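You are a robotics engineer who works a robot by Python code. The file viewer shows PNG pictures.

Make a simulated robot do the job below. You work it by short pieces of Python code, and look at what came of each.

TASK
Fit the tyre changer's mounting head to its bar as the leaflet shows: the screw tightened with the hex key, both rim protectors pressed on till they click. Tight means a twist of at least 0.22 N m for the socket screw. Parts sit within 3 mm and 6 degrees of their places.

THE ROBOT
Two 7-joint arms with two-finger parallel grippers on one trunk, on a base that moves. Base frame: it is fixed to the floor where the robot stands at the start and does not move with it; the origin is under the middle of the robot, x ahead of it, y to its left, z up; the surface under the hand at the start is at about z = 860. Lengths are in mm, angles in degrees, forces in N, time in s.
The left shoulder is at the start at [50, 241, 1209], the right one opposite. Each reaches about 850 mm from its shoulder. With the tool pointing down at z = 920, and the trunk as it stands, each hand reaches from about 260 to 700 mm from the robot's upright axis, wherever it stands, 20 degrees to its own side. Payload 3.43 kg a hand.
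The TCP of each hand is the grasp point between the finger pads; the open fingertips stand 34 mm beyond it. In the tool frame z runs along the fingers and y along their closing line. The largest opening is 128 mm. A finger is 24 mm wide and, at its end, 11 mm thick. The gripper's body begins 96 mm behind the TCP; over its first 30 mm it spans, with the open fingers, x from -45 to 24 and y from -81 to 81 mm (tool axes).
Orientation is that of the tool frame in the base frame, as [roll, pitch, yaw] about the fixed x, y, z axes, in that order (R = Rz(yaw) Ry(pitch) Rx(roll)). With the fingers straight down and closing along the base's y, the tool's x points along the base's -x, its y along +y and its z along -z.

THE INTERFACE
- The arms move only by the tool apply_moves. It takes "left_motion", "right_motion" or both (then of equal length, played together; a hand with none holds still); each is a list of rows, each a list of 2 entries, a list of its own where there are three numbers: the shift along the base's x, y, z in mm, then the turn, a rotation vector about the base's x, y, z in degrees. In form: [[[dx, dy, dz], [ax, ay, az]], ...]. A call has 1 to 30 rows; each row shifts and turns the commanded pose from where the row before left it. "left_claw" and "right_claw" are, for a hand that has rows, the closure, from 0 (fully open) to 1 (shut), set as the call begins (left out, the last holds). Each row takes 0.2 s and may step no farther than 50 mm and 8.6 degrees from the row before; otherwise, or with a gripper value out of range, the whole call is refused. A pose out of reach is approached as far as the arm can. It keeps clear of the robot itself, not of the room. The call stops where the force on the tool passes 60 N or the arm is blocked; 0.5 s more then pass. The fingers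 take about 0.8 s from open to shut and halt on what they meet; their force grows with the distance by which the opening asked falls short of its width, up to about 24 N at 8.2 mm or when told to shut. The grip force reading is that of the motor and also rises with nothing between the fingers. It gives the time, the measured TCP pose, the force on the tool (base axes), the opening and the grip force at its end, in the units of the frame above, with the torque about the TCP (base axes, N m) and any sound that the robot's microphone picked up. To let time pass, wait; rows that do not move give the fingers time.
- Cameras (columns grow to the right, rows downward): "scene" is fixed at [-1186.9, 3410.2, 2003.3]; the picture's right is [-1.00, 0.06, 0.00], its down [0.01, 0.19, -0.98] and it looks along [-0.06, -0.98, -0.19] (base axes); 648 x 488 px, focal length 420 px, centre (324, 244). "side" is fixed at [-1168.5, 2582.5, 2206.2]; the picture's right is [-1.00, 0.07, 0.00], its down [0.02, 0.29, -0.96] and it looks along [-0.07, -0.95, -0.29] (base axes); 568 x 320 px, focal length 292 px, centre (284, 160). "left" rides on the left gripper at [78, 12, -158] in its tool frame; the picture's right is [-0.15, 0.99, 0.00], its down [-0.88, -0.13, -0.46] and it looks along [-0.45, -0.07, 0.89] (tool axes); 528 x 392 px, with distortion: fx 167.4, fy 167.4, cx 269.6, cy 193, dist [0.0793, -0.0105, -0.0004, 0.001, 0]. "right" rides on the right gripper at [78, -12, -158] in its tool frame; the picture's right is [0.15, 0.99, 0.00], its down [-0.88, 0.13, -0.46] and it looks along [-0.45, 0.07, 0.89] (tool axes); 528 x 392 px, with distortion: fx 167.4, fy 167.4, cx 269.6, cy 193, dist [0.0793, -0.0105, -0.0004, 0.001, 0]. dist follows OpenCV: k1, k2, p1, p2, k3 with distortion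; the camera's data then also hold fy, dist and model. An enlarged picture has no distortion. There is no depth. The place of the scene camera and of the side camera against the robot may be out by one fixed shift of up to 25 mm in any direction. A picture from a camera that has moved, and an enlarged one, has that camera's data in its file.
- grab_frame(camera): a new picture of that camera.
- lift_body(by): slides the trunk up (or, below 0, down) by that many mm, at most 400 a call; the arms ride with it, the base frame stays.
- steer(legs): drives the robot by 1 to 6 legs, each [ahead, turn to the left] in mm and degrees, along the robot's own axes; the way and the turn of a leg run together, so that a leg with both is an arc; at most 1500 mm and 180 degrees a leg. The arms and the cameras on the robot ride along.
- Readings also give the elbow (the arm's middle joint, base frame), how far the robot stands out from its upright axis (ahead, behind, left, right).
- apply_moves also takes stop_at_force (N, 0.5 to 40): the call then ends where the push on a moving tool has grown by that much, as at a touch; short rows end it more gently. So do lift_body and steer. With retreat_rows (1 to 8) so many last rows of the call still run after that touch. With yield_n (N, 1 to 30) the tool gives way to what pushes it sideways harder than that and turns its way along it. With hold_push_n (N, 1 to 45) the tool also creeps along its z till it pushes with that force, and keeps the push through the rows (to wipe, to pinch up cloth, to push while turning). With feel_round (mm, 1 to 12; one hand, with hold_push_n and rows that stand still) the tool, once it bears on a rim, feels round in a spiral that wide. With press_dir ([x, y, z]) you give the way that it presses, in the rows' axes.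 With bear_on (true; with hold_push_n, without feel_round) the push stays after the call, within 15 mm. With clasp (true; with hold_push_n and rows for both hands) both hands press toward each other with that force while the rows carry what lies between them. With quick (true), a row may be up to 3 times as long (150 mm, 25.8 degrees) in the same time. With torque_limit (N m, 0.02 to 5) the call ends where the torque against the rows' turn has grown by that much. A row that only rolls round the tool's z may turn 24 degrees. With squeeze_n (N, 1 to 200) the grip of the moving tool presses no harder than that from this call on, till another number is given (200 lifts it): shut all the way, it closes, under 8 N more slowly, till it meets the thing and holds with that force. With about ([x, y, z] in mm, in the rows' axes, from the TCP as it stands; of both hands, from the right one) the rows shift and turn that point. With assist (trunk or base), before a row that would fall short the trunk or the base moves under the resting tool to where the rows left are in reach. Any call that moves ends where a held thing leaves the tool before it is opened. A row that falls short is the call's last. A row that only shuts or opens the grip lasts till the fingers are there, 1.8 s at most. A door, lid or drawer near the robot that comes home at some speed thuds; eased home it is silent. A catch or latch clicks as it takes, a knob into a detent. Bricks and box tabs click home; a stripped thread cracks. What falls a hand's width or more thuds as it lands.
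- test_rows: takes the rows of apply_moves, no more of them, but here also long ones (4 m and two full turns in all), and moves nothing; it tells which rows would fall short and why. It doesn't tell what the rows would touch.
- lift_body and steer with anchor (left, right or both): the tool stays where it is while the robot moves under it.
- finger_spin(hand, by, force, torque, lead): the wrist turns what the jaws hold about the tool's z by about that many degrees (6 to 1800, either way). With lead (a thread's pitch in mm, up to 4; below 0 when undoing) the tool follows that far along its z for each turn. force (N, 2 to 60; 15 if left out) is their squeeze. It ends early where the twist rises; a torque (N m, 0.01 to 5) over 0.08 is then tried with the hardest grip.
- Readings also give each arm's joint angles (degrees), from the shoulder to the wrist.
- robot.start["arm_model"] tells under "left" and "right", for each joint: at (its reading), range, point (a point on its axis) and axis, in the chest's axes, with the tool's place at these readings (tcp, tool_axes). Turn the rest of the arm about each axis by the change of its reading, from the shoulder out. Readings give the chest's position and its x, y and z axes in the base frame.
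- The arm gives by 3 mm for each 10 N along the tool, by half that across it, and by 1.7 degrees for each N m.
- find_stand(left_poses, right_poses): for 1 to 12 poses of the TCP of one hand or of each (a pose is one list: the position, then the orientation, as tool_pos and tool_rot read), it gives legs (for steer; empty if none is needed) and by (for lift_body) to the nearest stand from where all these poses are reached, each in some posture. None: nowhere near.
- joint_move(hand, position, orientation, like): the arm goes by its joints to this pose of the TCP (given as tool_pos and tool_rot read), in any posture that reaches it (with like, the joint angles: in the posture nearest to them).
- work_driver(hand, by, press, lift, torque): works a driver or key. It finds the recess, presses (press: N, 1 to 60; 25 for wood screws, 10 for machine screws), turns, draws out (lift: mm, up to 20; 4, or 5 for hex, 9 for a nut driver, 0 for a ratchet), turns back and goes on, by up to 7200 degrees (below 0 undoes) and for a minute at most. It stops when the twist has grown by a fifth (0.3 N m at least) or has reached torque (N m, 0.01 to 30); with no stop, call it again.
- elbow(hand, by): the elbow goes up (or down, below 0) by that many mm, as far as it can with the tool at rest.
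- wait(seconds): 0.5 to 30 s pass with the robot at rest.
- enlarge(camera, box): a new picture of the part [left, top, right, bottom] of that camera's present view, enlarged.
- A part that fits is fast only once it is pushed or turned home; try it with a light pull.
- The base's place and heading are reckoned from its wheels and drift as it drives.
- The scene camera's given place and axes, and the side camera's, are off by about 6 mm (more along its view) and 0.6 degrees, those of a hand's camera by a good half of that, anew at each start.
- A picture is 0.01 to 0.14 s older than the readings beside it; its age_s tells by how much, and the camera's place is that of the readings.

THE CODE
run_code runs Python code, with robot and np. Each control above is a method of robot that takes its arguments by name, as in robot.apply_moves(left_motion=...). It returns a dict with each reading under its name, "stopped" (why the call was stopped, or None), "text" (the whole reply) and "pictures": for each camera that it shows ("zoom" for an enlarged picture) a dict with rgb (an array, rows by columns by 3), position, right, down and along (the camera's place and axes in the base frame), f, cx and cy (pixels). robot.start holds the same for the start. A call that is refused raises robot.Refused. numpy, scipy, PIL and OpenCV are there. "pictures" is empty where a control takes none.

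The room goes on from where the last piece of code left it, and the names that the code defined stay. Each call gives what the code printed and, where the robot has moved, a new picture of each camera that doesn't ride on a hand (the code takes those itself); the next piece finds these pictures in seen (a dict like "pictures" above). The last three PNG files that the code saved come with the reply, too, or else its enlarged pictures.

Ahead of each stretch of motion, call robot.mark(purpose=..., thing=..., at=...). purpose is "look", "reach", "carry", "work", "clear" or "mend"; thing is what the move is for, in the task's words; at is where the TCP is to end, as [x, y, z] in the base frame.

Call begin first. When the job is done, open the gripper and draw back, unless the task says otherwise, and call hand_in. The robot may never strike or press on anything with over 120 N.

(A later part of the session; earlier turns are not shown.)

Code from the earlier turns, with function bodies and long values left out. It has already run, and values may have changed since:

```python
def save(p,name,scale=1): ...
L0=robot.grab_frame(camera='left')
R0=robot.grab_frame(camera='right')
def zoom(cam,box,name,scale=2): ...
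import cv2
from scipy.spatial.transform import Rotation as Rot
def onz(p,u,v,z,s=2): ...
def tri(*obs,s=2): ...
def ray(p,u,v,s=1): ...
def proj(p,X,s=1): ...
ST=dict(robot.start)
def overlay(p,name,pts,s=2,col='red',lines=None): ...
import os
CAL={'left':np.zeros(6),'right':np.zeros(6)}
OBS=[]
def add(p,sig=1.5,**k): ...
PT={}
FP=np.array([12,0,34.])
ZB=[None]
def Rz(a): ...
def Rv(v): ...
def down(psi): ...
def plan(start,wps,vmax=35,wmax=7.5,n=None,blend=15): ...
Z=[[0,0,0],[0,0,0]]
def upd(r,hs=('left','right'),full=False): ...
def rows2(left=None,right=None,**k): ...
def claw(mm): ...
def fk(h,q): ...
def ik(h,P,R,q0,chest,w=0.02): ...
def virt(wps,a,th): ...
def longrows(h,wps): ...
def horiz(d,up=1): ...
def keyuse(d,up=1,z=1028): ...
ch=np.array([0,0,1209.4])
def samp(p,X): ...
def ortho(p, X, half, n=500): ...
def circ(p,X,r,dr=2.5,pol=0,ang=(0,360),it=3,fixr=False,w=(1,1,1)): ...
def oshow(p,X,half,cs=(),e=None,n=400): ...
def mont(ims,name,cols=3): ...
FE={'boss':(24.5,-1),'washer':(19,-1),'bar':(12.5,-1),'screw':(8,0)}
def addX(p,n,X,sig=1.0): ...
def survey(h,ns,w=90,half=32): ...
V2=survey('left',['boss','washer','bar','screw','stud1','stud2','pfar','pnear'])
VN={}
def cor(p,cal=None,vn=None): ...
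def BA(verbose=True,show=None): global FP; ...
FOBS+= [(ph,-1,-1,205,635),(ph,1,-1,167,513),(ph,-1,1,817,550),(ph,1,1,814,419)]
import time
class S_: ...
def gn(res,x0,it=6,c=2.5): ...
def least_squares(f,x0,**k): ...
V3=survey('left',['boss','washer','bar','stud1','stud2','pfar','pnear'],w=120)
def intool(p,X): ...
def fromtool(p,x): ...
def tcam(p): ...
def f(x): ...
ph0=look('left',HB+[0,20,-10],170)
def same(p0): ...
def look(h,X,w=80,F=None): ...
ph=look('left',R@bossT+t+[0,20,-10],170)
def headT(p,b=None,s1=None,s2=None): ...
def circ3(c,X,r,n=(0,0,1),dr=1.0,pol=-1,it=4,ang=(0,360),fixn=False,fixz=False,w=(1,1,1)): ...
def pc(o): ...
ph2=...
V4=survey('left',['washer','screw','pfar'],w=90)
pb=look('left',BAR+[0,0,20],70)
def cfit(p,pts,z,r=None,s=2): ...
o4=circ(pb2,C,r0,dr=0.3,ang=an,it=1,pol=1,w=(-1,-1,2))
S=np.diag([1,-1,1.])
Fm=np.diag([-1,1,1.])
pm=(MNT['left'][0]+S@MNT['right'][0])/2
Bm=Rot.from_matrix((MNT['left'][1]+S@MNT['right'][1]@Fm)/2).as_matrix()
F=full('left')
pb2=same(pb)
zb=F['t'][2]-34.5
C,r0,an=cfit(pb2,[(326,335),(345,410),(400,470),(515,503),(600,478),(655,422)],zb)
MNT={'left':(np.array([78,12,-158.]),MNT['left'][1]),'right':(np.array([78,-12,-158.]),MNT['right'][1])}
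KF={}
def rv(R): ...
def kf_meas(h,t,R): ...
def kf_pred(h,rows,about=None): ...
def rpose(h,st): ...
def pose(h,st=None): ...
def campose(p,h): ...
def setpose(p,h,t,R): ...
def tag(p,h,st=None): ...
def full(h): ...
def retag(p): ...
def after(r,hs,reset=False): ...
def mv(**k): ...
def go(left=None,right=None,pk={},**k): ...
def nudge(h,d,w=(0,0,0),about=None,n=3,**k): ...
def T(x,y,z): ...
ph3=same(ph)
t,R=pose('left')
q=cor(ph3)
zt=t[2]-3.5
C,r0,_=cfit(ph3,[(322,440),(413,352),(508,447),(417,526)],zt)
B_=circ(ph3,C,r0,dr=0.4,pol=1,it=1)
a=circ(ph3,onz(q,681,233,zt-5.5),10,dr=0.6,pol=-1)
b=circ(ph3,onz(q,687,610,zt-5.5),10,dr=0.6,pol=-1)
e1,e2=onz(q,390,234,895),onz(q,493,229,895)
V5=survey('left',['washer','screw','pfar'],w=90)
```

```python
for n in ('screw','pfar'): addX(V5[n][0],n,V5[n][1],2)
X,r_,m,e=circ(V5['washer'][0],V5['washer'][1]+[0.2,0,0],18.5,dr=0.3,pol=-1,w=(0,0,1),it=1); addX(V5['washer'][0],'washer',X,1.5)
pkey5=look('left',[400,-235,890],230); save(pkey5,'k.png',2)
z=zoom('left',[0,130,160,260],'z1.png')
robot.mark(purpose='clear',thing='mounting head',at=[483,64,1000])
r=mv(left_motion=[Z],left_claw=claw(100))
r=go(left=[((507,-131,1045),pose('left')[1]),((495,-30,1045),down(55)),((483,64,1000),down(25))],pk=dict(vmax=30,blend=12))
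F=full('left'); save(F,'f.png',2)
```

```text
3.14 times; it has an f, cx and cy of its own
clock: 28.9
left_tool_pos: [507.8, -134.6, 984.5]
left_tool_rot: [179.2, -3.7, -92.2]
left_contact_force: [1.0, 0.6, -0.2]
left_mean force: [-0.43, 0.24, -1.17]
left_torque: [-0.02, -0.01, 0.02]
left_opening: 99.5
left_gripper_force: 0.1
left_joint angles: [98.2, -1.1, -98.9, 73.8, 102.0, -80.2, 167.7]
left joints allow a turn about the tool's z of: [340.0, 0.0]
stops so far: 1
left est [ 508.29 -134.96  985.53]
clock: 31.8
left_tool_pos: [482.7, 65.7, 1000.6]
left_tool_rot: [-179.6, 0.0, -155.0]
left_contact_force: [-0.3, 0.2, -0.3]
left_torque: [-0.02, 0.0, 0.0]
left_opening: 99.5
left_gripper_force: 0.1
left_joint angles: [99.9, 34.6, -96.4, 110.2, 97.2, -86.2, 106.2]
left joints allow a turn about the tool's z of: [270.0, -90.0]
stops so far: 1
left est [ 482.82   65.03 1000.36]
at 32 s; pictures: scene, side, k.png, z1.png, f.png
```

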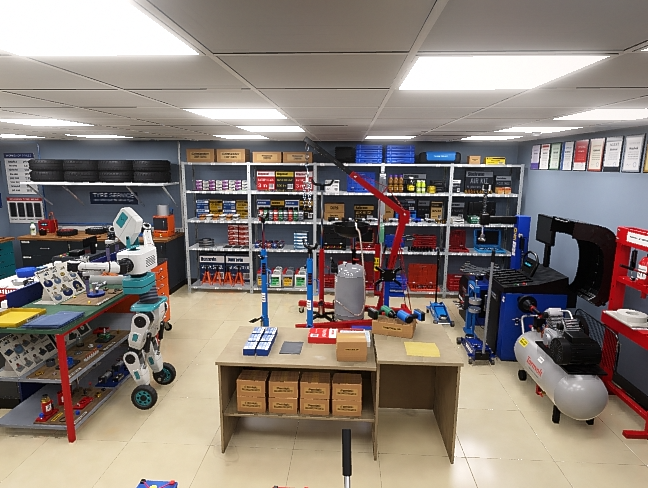

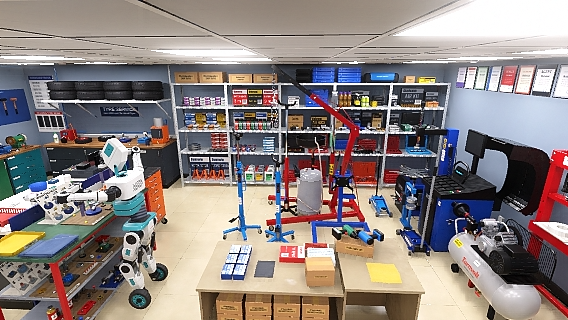

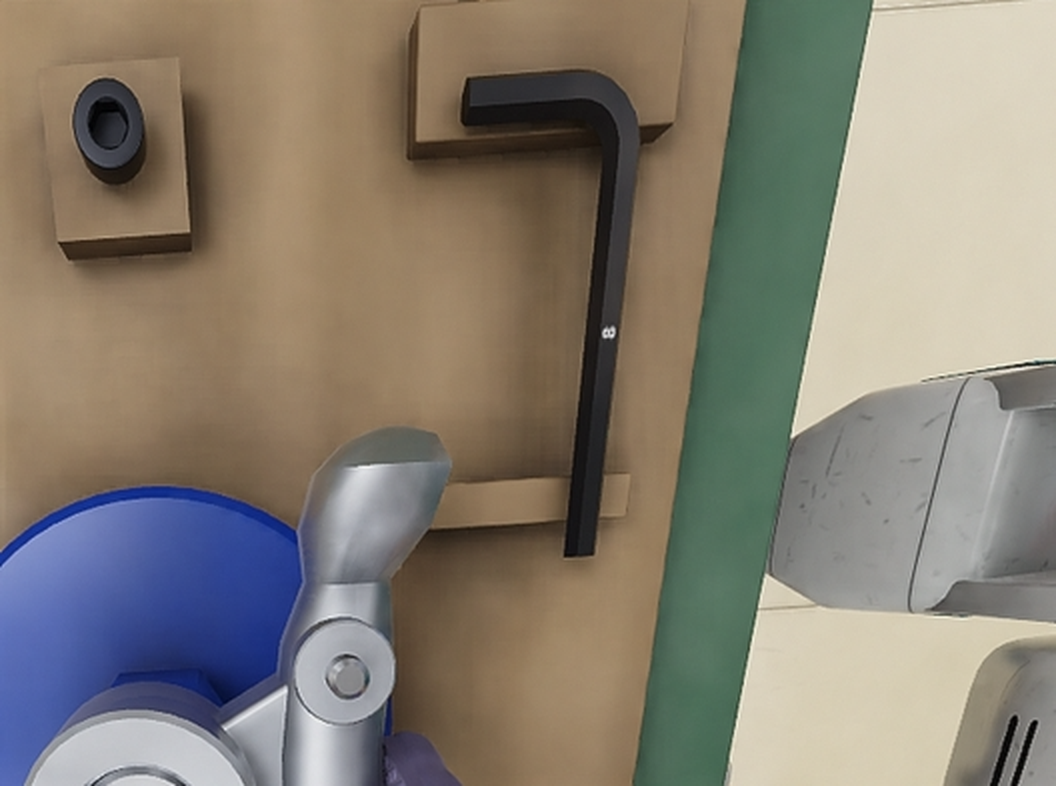

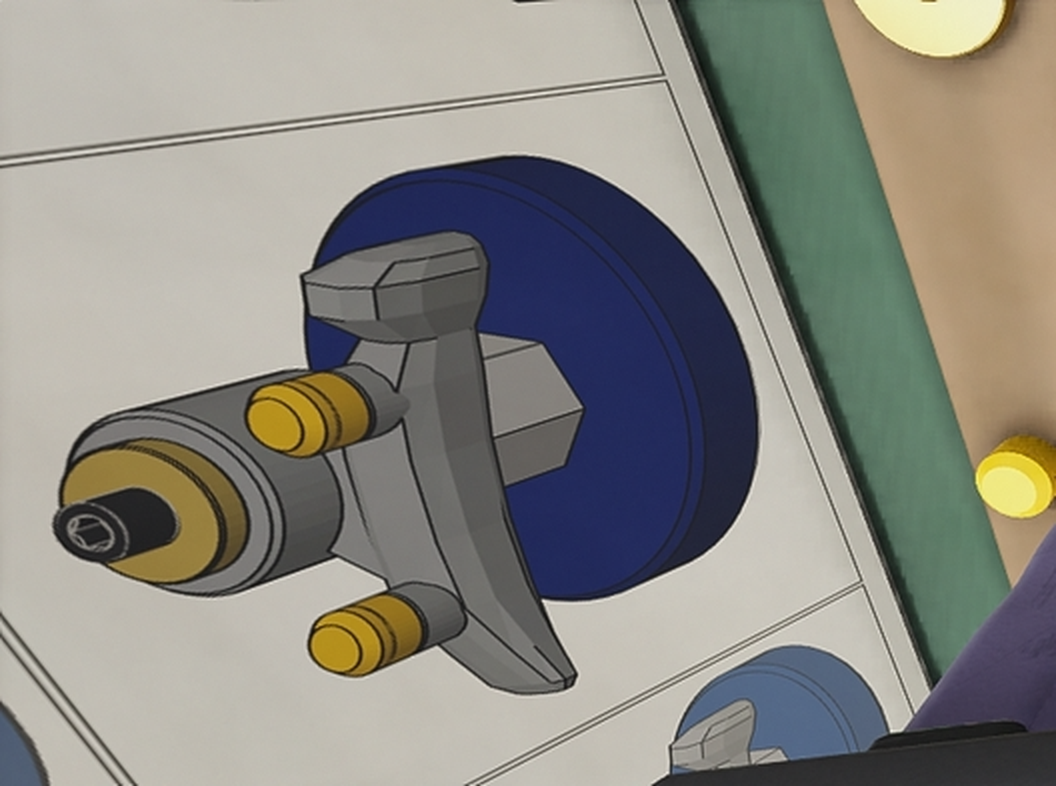

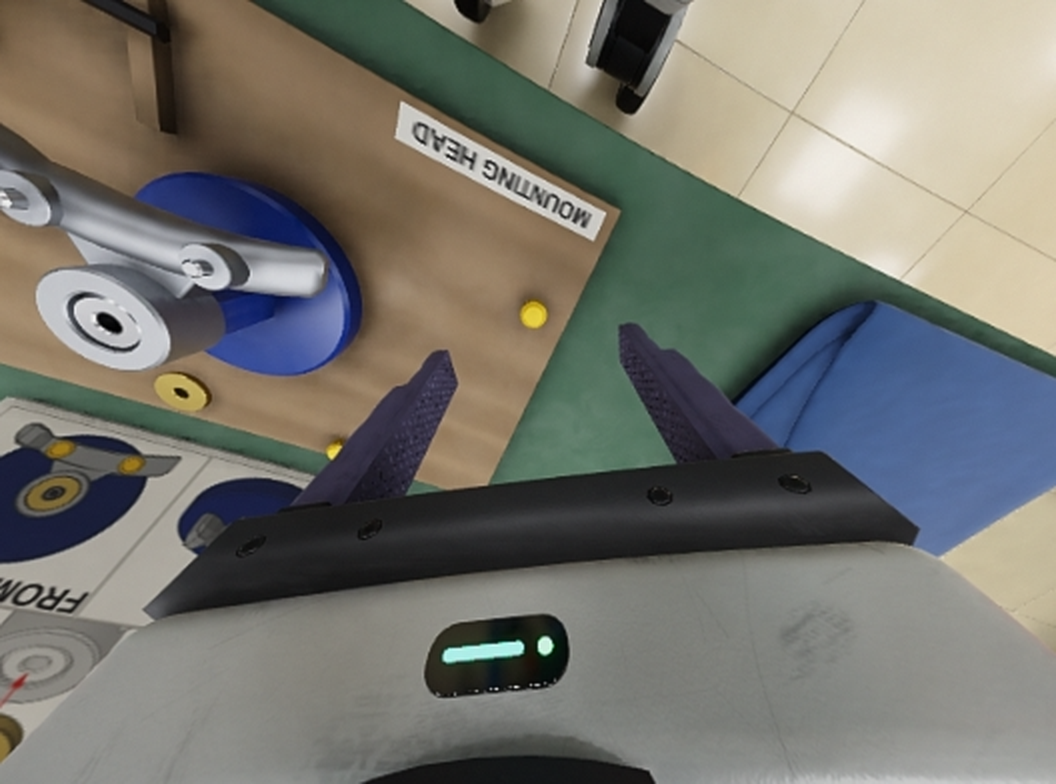

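```python
q,e,el=ik('right',Rz(6.4)@(np.array([590,-228,1080.])-[60.9,-2.5,0]),Rz(6.4)@down(-7),np.array([101,20,-92,75,100,-95,55.]),ch); print(q.round(),e,el)
robot.mark(purpose='reach',thing='washer',at=[642,-215.5,908])
r=robot.joint_move(hand='right',position=[590,-228,1080],orientation=[180,0,173],like=q.round(1).tolist())
KF['right'].update(t=np.array([590,-228,1080.]),R=down(-7),v=0.3,new=True,newc=True); after(r,['right']); print(r['chest position'],r['right_elbow'],r['left_tool_pos'])
print(robot.test_rows(right_motion=longrows('right',[((642,-215.5,960),down(-7)),((642,-215.5,905),down(-7)),((635,-212,1030),down(-7)),((521,-143,1030),down(-7))]))['text'])
```

```text
[103.  27. -92.  72. 100. -98.  46.] 0.001406356801888726 [ 328.63414402 -362.88733067 1273.08837357]
clock: 37.2
right_tool_pos: [589.6, -227.9, 1080.7]
right_tool_rot: [-180.0, 0.1, 173.2]
right_contact_force: [-0.2, -0.3, -0.3]
right_torque: [0.02, 0.0, 0.02]
right_opening: 128.0
right_gripper_force: 0.1
right_joint angles: [101.2, 26.7, -88.1, 71.7, 97.4, -99.7, 46.2]
stops so far: 1
right est [ 589.91 -227.98 1080.16]
[60.9, -2.2, 1208.7] [351.1, -401.0, 1264.0] [481.7, 65.5, 1000.5]
every row is in reach
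at 37 s; pictures: scene, side
```

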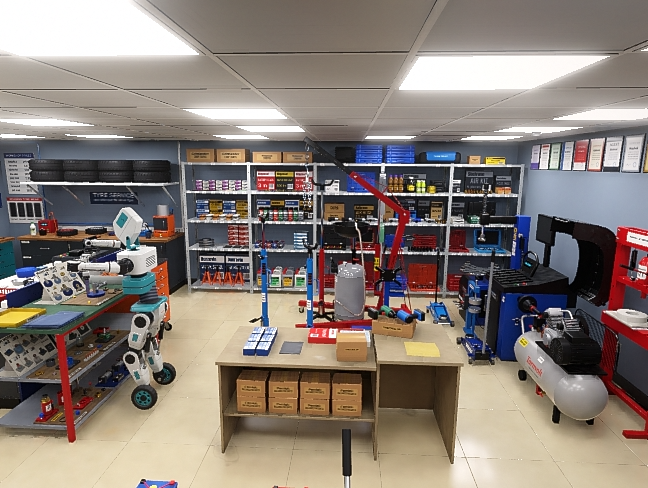

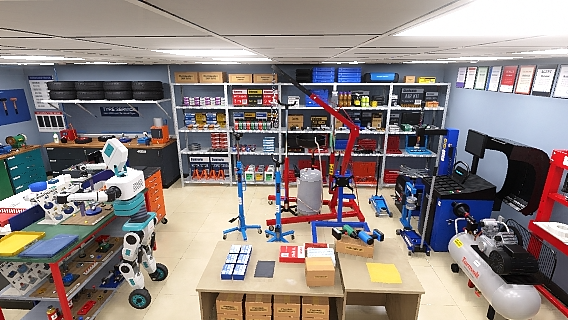

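```python
PT['top']=np.array([521.2,-143.3,982.5]); PT['pad1']=np.array([473.5,-167.5,977.5]); PT['pad2']=np.array([481,-100.5,977.5])
FE.update(top=(15.2,1,dict(dr=1.5)),pad1=(10.1,-1,dict(dr=1.5)),pad2=(10.1,-1,dict(dr=1.5)),washer=(18.5,-1,dict(dr=2,w=(0,0,1))))
V6=survey('right',['washer','screw','pfar','top','pad1','pad2'],w=90); os.rename('m.png','m1.png'); os.rename('f.png','f1.png')
pkey6=look('right',[410,-235,890],230)
V7=survey('left',['washer','pnear','top','pad2'],w=110); os.remove('f.png')
plab7=look('left',[400,20,873],150)
```

```text
right washer [ 642.23 -215.94  878.63] 18.5 0.04
right screw [ 503.12 -286.52  903.61] 7.97 0.07
right pfar [674.5  -83.78 886.54] 7.56 0.31
right top [ 520.38 -143.95  982.5 ] 15.01 0.08
right pad1 [ 473.59 -169.17  977.5 ] 10.07 0.08
right pad2 [ 480.47 -102.59  977.5 ] 10.1 0.05
left washer [ 643.86 -215.26  878.63] 19.09 0.08
left pnear [482.56  64.18 885.28] 7.54 0.02
left top [ 521.37 -142.74  982.5 ] 15.05 0.13
left pad2 [481.3  -98.69 977.5 ] 10.26 0.05
at 37 s; pictures: m1.png, f1.png, m.png
```

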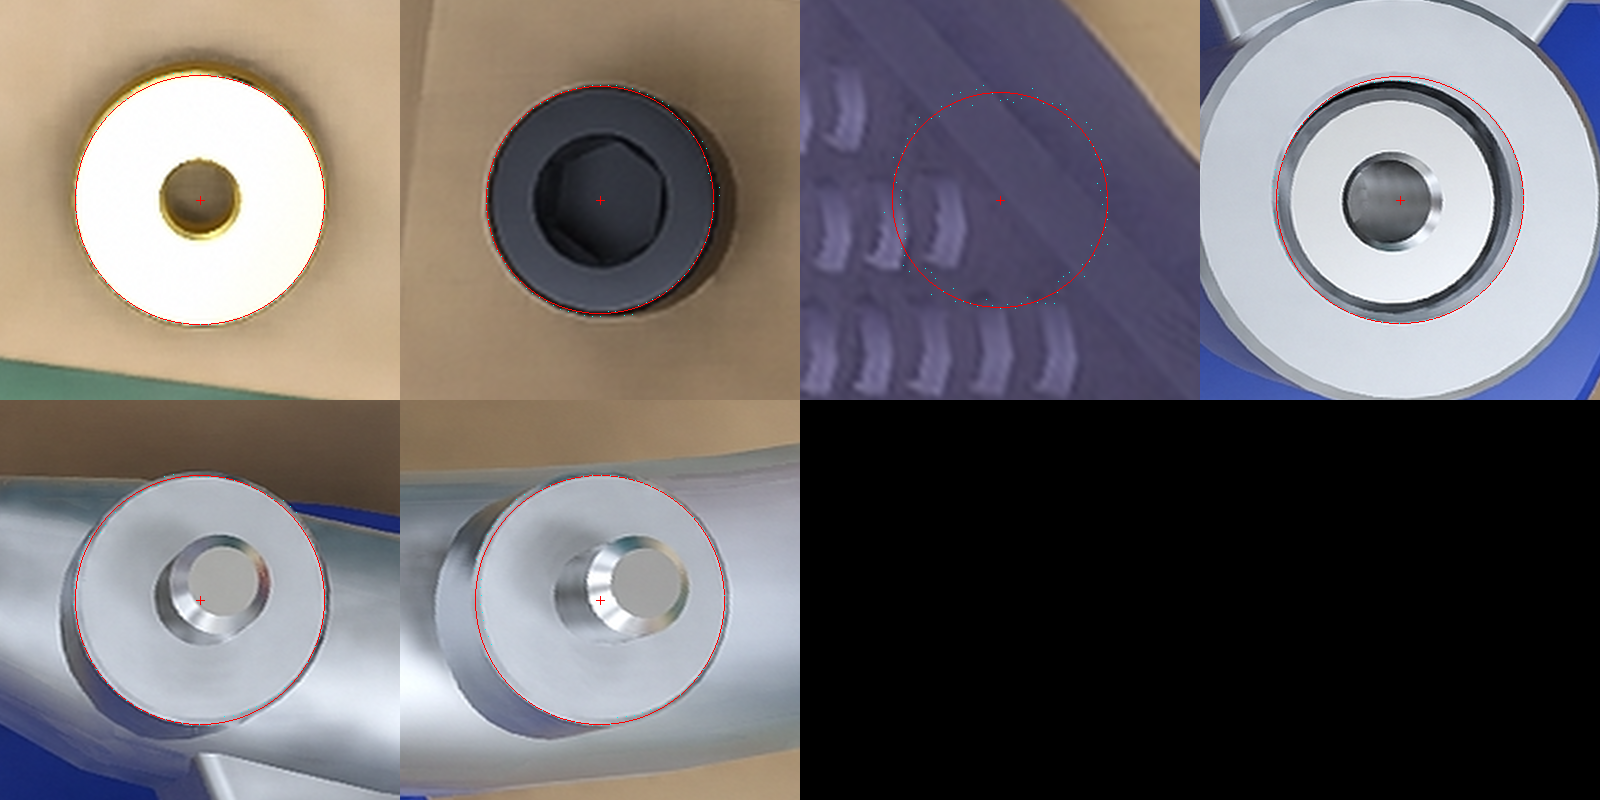

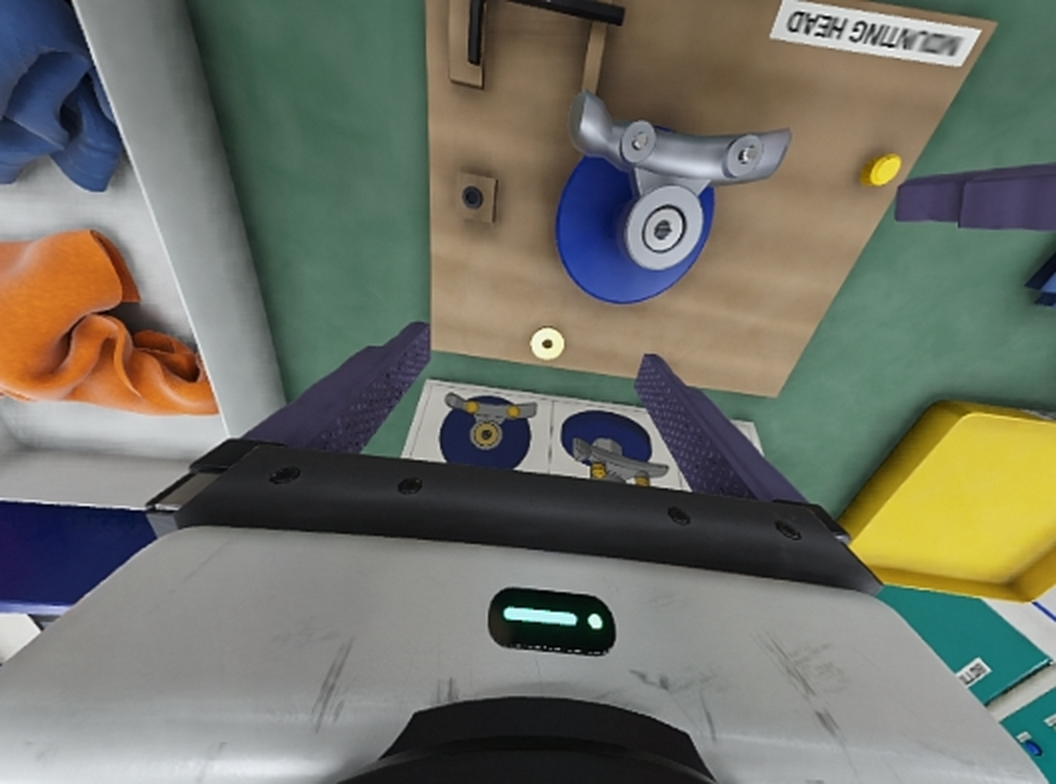

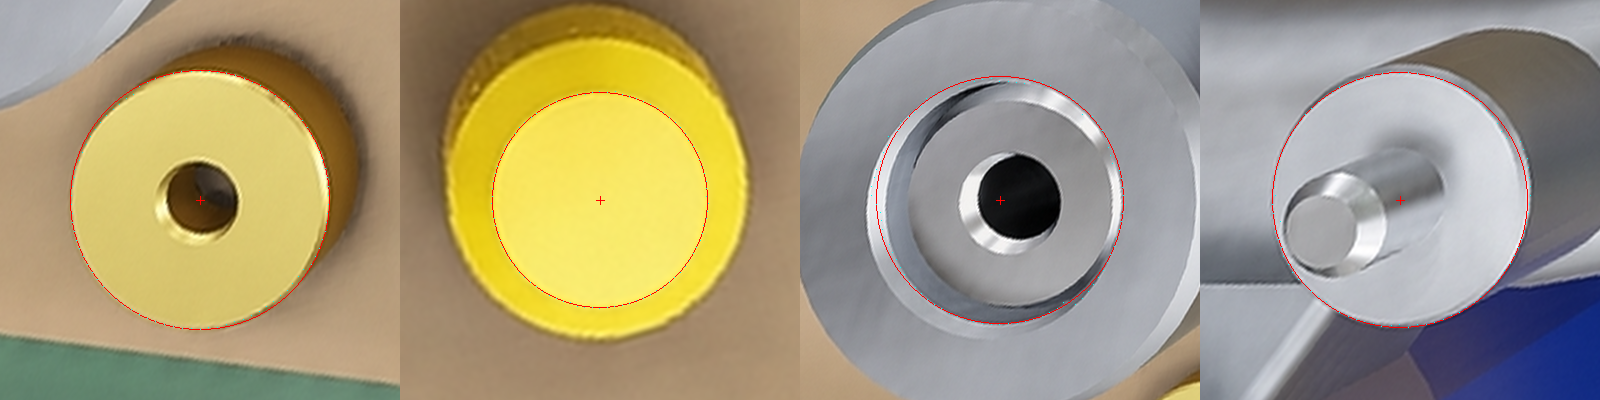

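```python
import inspect
for n in ('washer','screw','top','pad1','pad2'): addX(V6[n][0],n,V6[n][1],1.5)
for n in ('pnear','pad2'): addX(V7[n][0],n,V7[n][1],2)
addX(V7['washer'][0],'washer',V7['washer'][1]+[0.4,-0.45,0],2)
p,X=V7['top']; o=circ(p,X+[0.9,-0.8,0],15.3,dr=0.5,pol=0,it=1); print(o[:3]); addX(p,'top',X+[0.85,-0.7,0],4)
o=circ(p,X+[0.35,1.25,0],12.6,dr=0.4,pol=0,it=1); print(o[:3]); addX(p,'bar',o[0],2)
p,X=V6['top']; o=circ(p,X+[0.15,-0.9,0],12.5,dr=0.4,pol=-1,it=1); print(o[:3]); addX(p,'bar',o[0],1.5)
add(pkey5,1.5,eight=(609,332),r3=(415,141),r2=(673,123),s1=(630,473),s2=(627,517))
SIGV=np.array([.65,.65,.65,.1,.1,.1])
def BA(verbose=False,show=None):
    global FP
    names=sorted({o[1] for o in OBS}); views=sorted({(o[0]['hand'],tuple(o[0]['t'])) for o in OBS})
    k0=15+3*len(names)
    x0=np.concatenate([CAL['left'],CAL['right'],FP]+[PT[n] for n in names]+[VN.get('odo',np.zeros(3))]+[VN.get(v,np.zeros(6)) for v in views])
    P0={n:PT[n].copy() for n in names}
    def unp(x):
        vn={v:x[k0+3+6*i:k0+9+6*i] for i,v in enumerate(views)}; vn['odo']=x[k0:k0+3]; return vn
    def res(x):
        cal={'left':x[:6],'right':x[6:12]}; fp=x[12:15]; P={n:x[15+3*i:18+3*i] for i,n in enumerate(names)}; vn=unp(x)
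        r=[];cache={}
        for p,n,u,v,s in OBS:
            if id(p) not in cache: cache[id(p)]=cor(p,cal,vn)
            r+=list((proj(cache[id(p)],P[n],2)[0]-(u,v))/s)
        for p,sx,sy,u,v in FOBS:
            X=p['R']@np.array([sx*fp[0],sy*(p['open']/2+fp[1]),fp[2]])+p['t']
            r+=list((proj(cor(p,cal,{}),X,2)[0]-(u,v))/2.5)
        for c in cal.values(): r+=list(c[:3]/3)+list(c[3:]/0.35)
        r+=list((fp-[12,0,34])/[1,1.5,0.7])
        zb=np.mean([P[n][2] for n in ('c1','c2','c3','c4')])
        r+=[(P[n][2]-zb)/0.3 for n in ('c1','c2','c3','c4','l1','l2','l3','l4')]
        if ZB[0]: r.append((zb-ZB[0])/0.5)
        zs=np.mean([P[n][2] for n in ('r1','r2','r3','s1','s2','s3','s4')]); r+=[(P[n][2]-zs)/0.3 for n in ('r1','r2','r3','s1','s2','s3','s4')]
        r+=[(P[n][2]-P0[n][2])/100 for n in names]
        r+=list(vn['odo']/[1,1,0.2])
        for v in views: r+=list(vn[v]/SIGV)
        return np.array(r)
    s=gn(res,x0); x=s.x
    sd=np.sqrt(np.diag(np.linalg.inv(s.jac.T@s.jac)))
    CAL['left']=x[:6];CAL['right']=x[6:12];FP=x[12:15]; VN.update(unp(x))
    for i,n in enumerate(names): PT[n]=x[15+3*i:18+3*i]
    print('L',x[:6].round(2),sd[:6].round(2));print('R',x[6:12].round(2),sd[6:12].round(2));print('FP',FP.round(2),'rms',np.sqrt(np.mean(s.fun**2)).round(2))
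    for i,n in enumerate(names):
        if show is None or n in show: print(n,PT[n].round(2),sd[15+3*i:18+3*i].round(1))
    if verbose:
        for k,v in VN.items(): print(k[0],np.round(k[1]) if k!='odo' else '',v.round(2))
    for i,o in enumerate(OBS):
        e=s.fun[2*i:2*i+2]
        if np.abs(e).max()>2.5: print('outl',i,o[0]['hand'],o[0]['clock'],o[1],e.round(1))
SH=['bar','boss','top','pad1','pad2','c1','pfar','pnear','screw','washer','eight','s1']
BA(True,SH)
W=PT['washer']
r=go(right=[((W[0]-3,W[1]-1,990),down(-7)),((W[0],W[1],932),down(-7))],right_claw=claw(54))
V8=survey('right',['washer','screw'],w=90)
pf8=look('right',fromtool(V8['washer'][0],[0,0,34]),110); overlay(cor(pf8),'h.png',[fromtool(pf8,[sx*FP[0],sy*(pf8['open']/2+FP[1]),FP[2]]) for sx in(-1,1) for sy in (-1,1)]); os.remove('f.png')
```

```text
(array([ 522.43179545, -143.47788539,  982.5       ]), np.float64(15.495337052619961), np.float64(0.18997877841387378))
(array([ 521.79777912, -141.46604467,  982.5       ]), np.float64(12.469082272815063), np.float64(0.01896423302193817))
(array([ 520.62251651, -144.87229754,  982.5       ]), np.float64(12.35810001255792), np.float64(0.02526605440949048))
L [ 2.17  0.17  4.71 -0.22  0.11  0.25] [0.36 0.45 1.25 0.09 0.09 0.07]
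R [ 2.09  0.19 -0.73 -0.17 -0.16  0.1 ] [0.51 0.52 1.29 0.11 0.12 0.08]
FP [11.76  0.7  33.81] rms 0.47
bar [ 521.91 -143.28  980.3 ] [0.4 0.3 1.2]
boss [591.96 -10.58 905.56] [0.6 0.4 1.7]
c1 [ 339.84 -309.32  872.59] [0.8 0.9 1.5]
eight [ 385.64 -225.43  893.25] [0.5 0.5 1.3]
pad1 [ 474.38 -168.19  977.5 ] [ 13.9  23.1 100. ]
pad2 [ 481.34 -100.38  975.3 ] [0.4 0.4 1.2]
pfar [672.2  -85.22 886.02] [0.5 0.4 1.3]
pnear [482.42  62.63 883.29] [0.5 0.4 1.4]
s1 [ 375.76 -190.71  884.22] [0.5 0.5 1.3]
screw [ 503.26 -286.88  903.76] [0.5 0.5 1.3]
top [ 521.48 -143.06  982.35] [0.4 0.4 1.2]
washer [ 643.04 -216.46  877.55] [0.5 0.4 1.3]
left [ 370.   44. 1223.] [ 0.48  0.19  0.25 -0.01 -0.05 -0.04]
left [ 435.   -0. 1224.] [ 0.24 -0.08 -0.09  0.05 -0.04 -0.01]
left [ 483.   66. 1000.] [-0.54 -0.12 -0.44  0.03  0.04  0.01]
left [ 508. -135.  986.] [ 0.    0.42  0.22 -0.02  0.01  0.03]
left [ 510. -137. 1030.] [ 0.38  0.2   0.13  0.01 -0.03  0.01]
left [594.   5. 910.] [-0.32 -0.36 -0.4   0.01  0.02 -0.08]
left [596.   5. 983.] [ 0.01  0.25  0.52 -0.1   0.03  0.17]
right [ 375. -231. 1193.] [-0.18 -0.04  0.03  0.01 -0.02  0.02]
right [ 408. -274. 1193.] [-0.04  0.04  0.08  0.01 -0.02 -0.04]
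right [ 590. -228. 1081.] [-0.06 -0.5  -0.3  -0.03  0.03 -0.01]
o  [ 0.71  0.35 -0.1 ]
outl 41 right 0.0 stud2 [0.1 2.9]
clock: 39.0
right_tool_pos: [642.8, -218.7, 929.8]
right_tool_rot: [-180.0, 0.0, 173.1]
right_contact_force: [1.3, 0.3, -0.1]
right_torque: [-0.05, -0.01, 0.0]
right_opening: 54.3
right_gripper_force: 0.0
right_joint angles: [87.1, 17.4, -93.1, 54.6, 90.0, -85.2, 37.8]
right joints allow a turn about the tool's z of: [130.0, -210.0]
stops so far: 1
right est [ 642.98 -217.08  931.39]
right washer [ 643.13 -217.69  877.55] 17.87 0.26
right screw [ 504.13 -285.38  903.76] 7.99 0.15
at 39 s; pictures: scene, side, m.png, h.png
```

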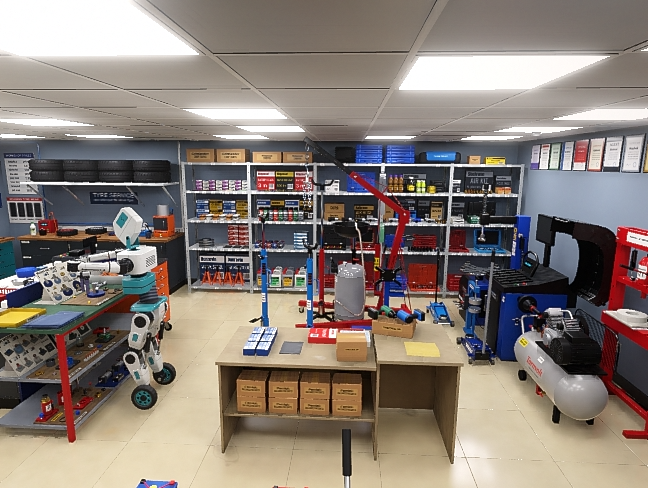

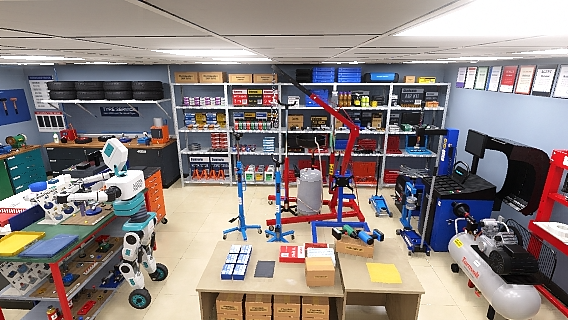

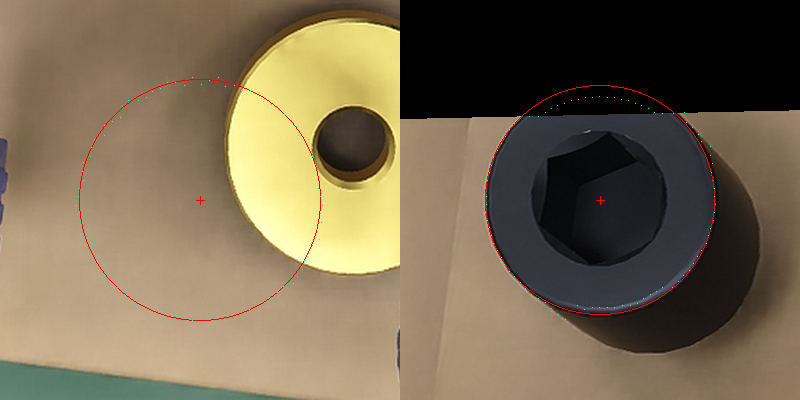

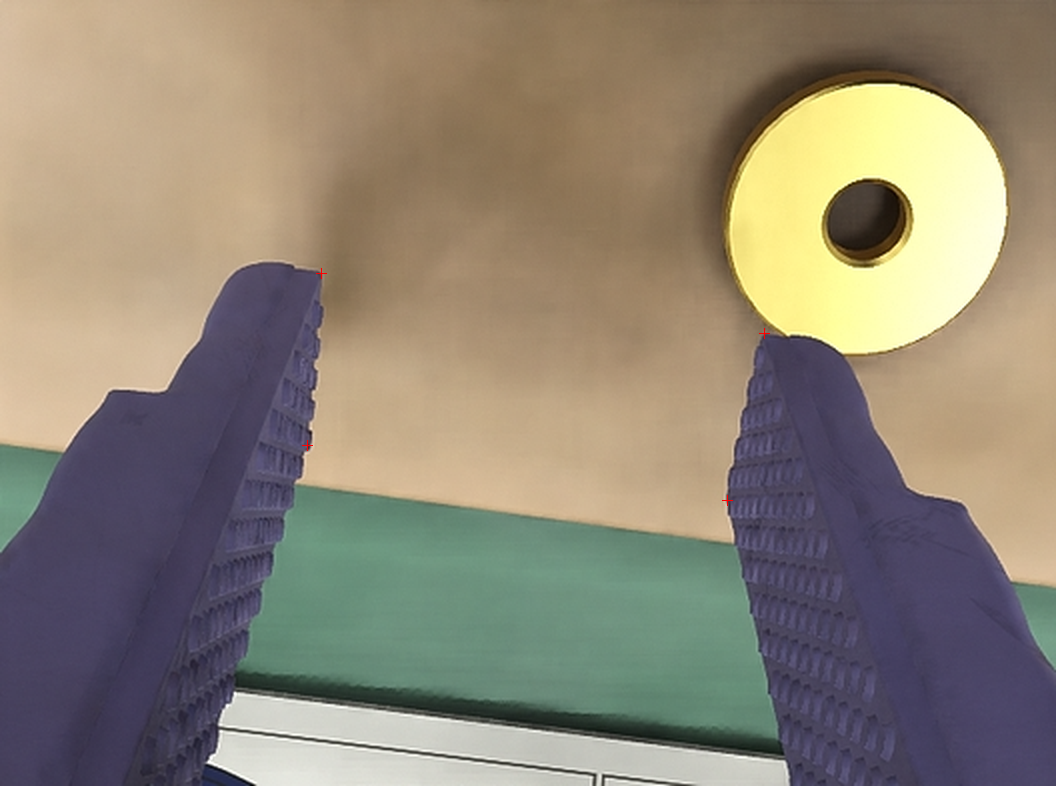

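```python
print(onz(cor(pf8),867,222,877.5))
for i in range(3):
    F=robot.grab_frame(camera='right'); print(F['pictures']['right']['position'],F['pictures']['right']['age_s']); F=tag(F['pictures']['right'],'right')
    im=F['rgb'].astype(int); m=(im[...,0]>200)&(im[...,1]>190)&(im[...,1]-im[...,2]>50); n,lab,st,ce=cv2.connectedComponentsWithStats(m.astype(np.uint8))
    print([(s[4],onz(cor(F),c[0]+.5,c[1]+.5,877.5,1).round(1)) for s,c in zip(st[1:],ce[1:]) if s[4]>100]); time.sleep(0.7)
save(F,'f.png',2); save(full('left'),'fl.png',2); z=zoom('scene',[62,268,122,304],'z1.png')
```

```text
[ 625.56608913 -172.64160757  877.5       ]
[ 563.1 -220.  1089. ] 0.129
[(np.int32(563), array([ 625.1, -172.1,  877.5])), (np.int32(167), array([676. , -79.5, 877.5])), (np.int32(404), array([953.9, 279.4, 877.5]))]
[ 563.1 -220.  1089. ] 0.129
[(np.int32(550), array([ 625. , -172.1,  877.5])), (np.int32(163), array([676. , -79.5, 877.5])), (np.int32(358), array([950.8, 279.5, 877.5]))]
[ 563.1 -220.  1089. ] 0.129
[(np.int32(546), array([ 625. , -172. ,  877.5])), (np.int32(163), array([676. , -79.5, 877.5])), (np.int32(331), array([949.4, 279.5, 877.5]))]
10.80 times; it has an f, cx and cy of its own
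at 39 s; pictures: f.png, fl.png, z1.png
```

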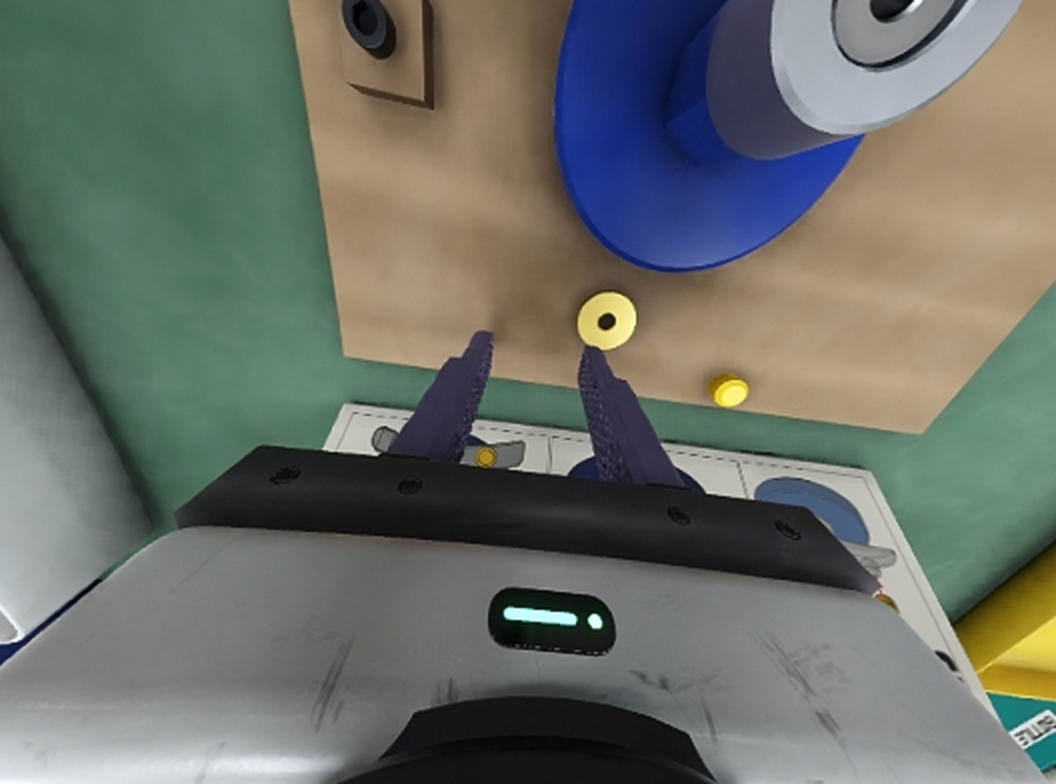

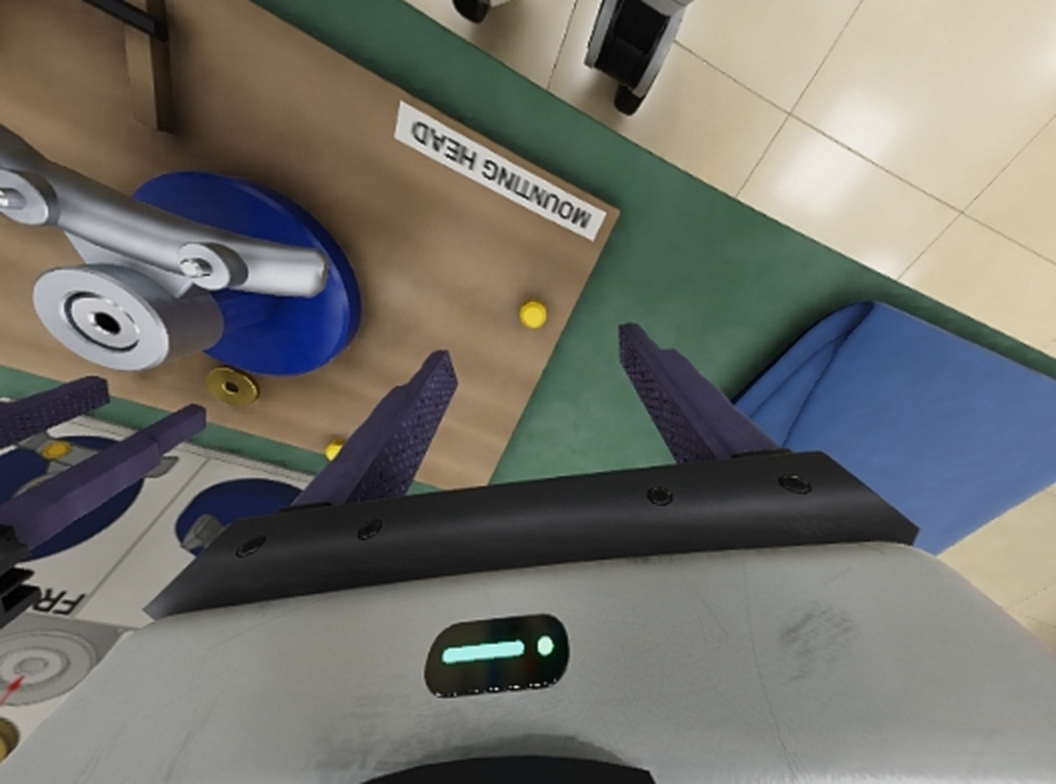

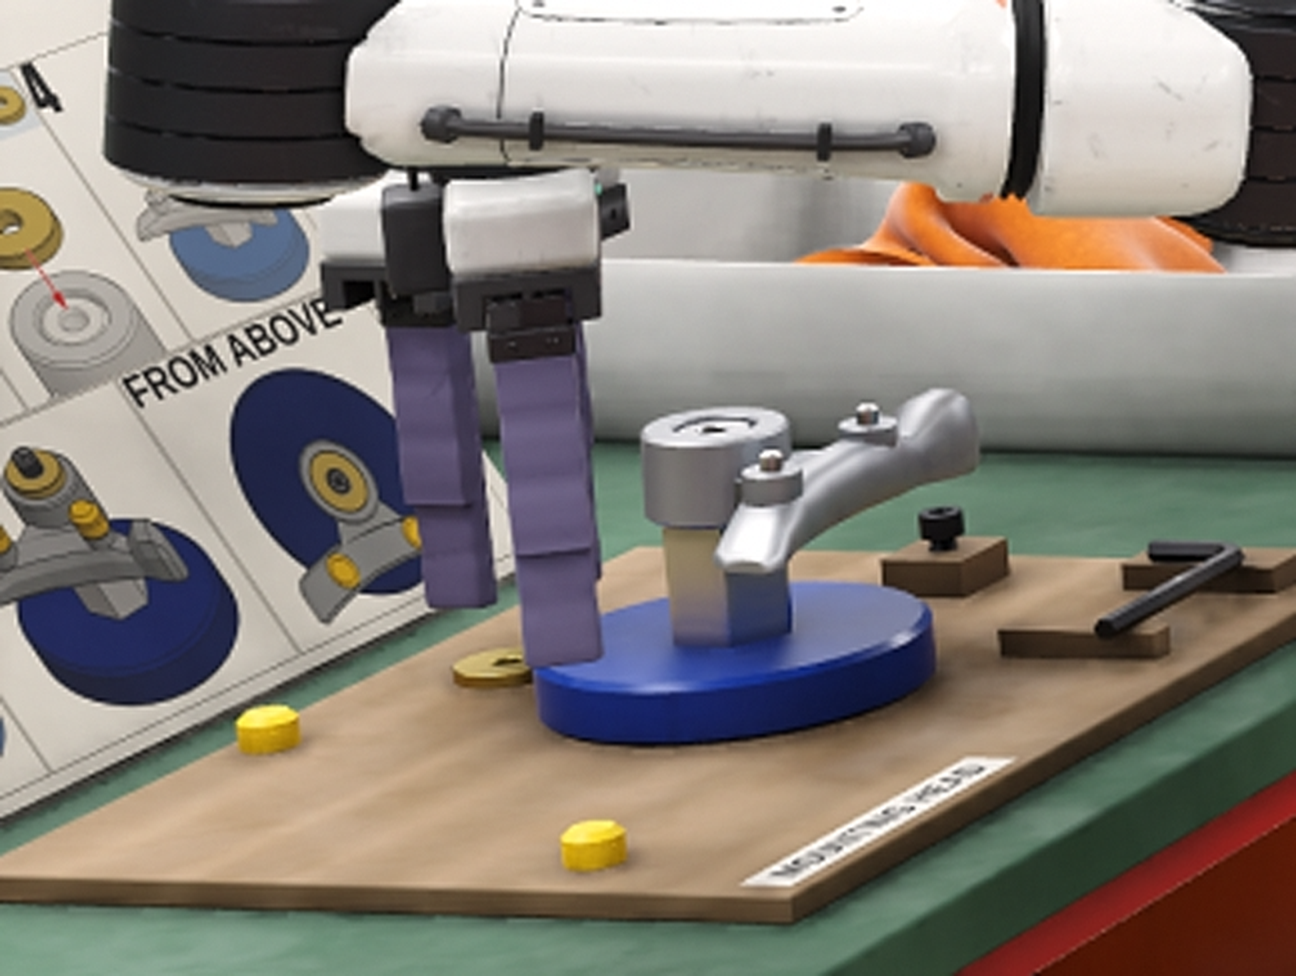

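```python
addX(V8['screw'][0],'screw',V8['screw'][1]+[-0.15,-0.1,0],3)
FOBS+=[(pf8,1,-1,321,272),(pf8,1,1,764,334)]
p=look('right',[625.3,-172.4,877.5],70); W,r_,m,e=circ(p,[625.3,-172.4,877.5],18.5,dr=1.5,pol=-1,w=(0,0,1)); print(W,r_,m)
PT['washer2']=W.copy(); addX(p,'washer2',W,1.5)
robot.mark(purpose='reach',thing='washer',at=[W[0],W[1],907])
r=go(right=[((W[0]+2,W[1]-5,925),down(-7)),((W[0],W[1],915),down(-7))],pk=dict(vmax=22,blend=6))
p=look('right',W,90); X,r_,m,e=circ(p,W,18.5,dr=1.5,pol=-1,w=(0,0,1)); print(X,r_,m,intool(p,X)); save(p,'h.png',2)
```

```text
[ 625.79669182 -172.55611076  877.5       ] 18.548131610216114 0.02133215747869599
clock: 40.7
right_tool_pos: [626.7, -172.9, 913.9]
right_tool_rot: [-180.0, 0.1, 173.1]
right_contact_force: [0.6, 0.5, -0.6]
right_torque: [0.0, -0.01, -0.03]
right_opening: 54.3
right_gripper_force: 0.0
right_joint angles: [85.3, 14.7, -93.0, 59.2, 88.2, -84.0, 45.2]
right joints allow a turn about the tool's z of: [120.0, -210.0]
stops so far: 1
right est [ 625.99 -172.63  914.77]
[ 625.52263862 -172.32784999  877.5       ] 18.976052322469844 0.29372857391816964 [ 0.66268819  0.11183167 37.44062015]
at 41 s; pictures: scene, side, h.png
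```

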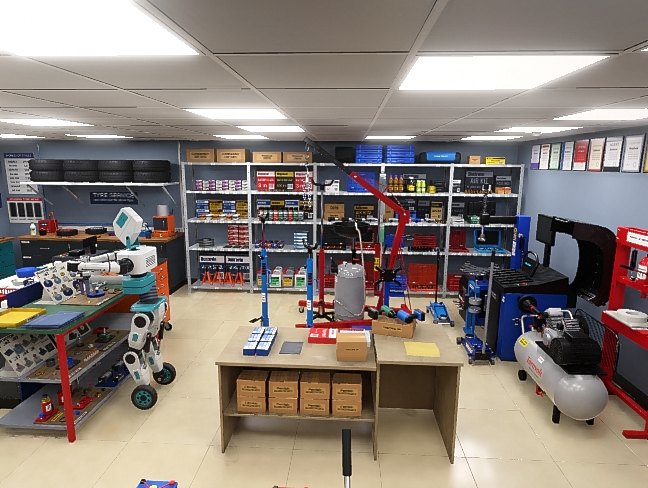

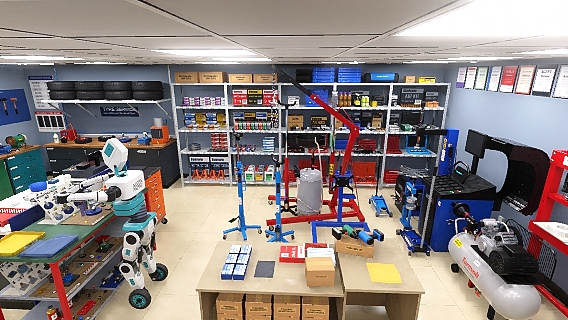

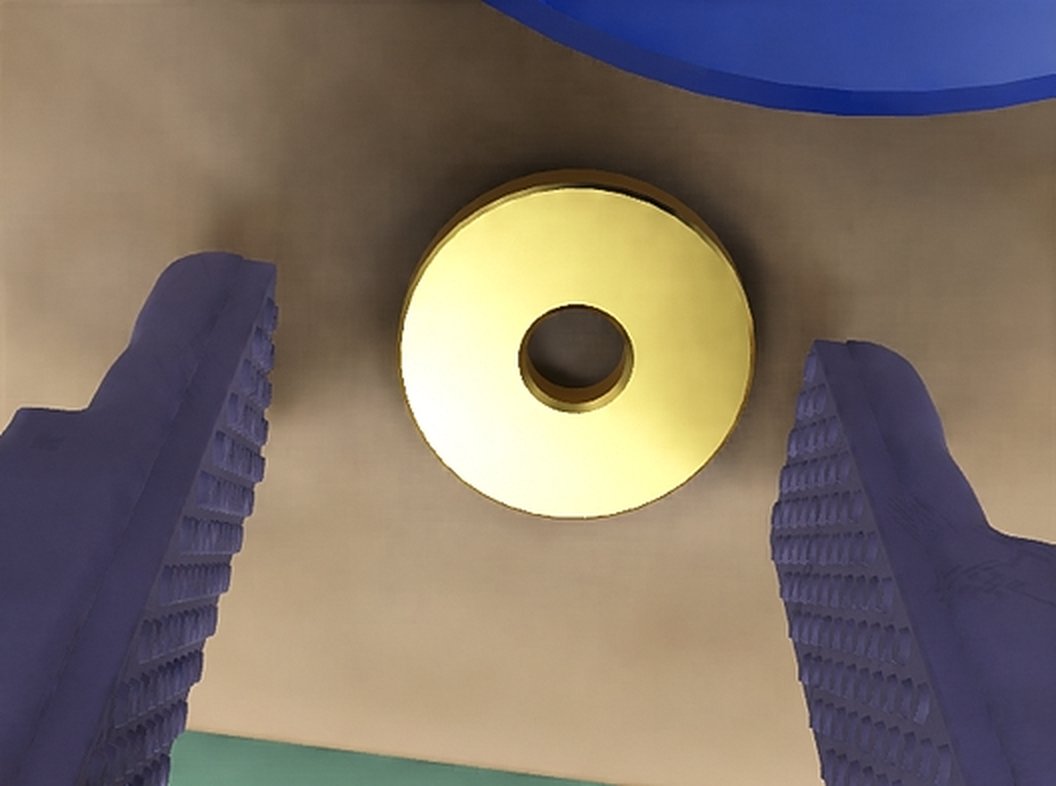

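```python
C,r0,_=cfit(p,[(402,355),(578,187),(752,350),(575,519)],877.5); X,r_,m,e=circ(p,C,r0,dr=0.6,pol=-1,w=(0,0,1)); print(X,r_,m,intool(p,X))
time.sleep(1)
p2=same(p); print(circ(p2,X,r_,dr=1.5,pol=-1,w=(0,0,1))[:3])
V9=survey('right',['pfar','top','screw'],w=90)
pl=look('left',X,80); print(circ(pl,X,19,dr=2,pol=-1)[:3]); save(pl,'h.png',2)
```

```text
[ 622.01661974 -168.04977324  877.5       ] 18.447773662091308 0.02063090467409978 [ 4.66159865  3.933194   37.43684435]
(array([ 622.01448775, -168.04981798,  877.5       ]), np.float64(18.447039789692035), np.float64(0.022395989374885517))
right pfar [671.73 -84.41 886.02] 7.7 0.13
right top [ 521.8  -142.99  982.35] 13.75 0.17
right screw [ 503.37 -285.06  903.76] 7.96 0.05
(array([ 622.0768255 , -168.64305632,  877.5       ]), np.float64(18.98495250319639), np.float64(0.08241583759005167))
at 41 s; pictures: m.png, f.png, h.png
```

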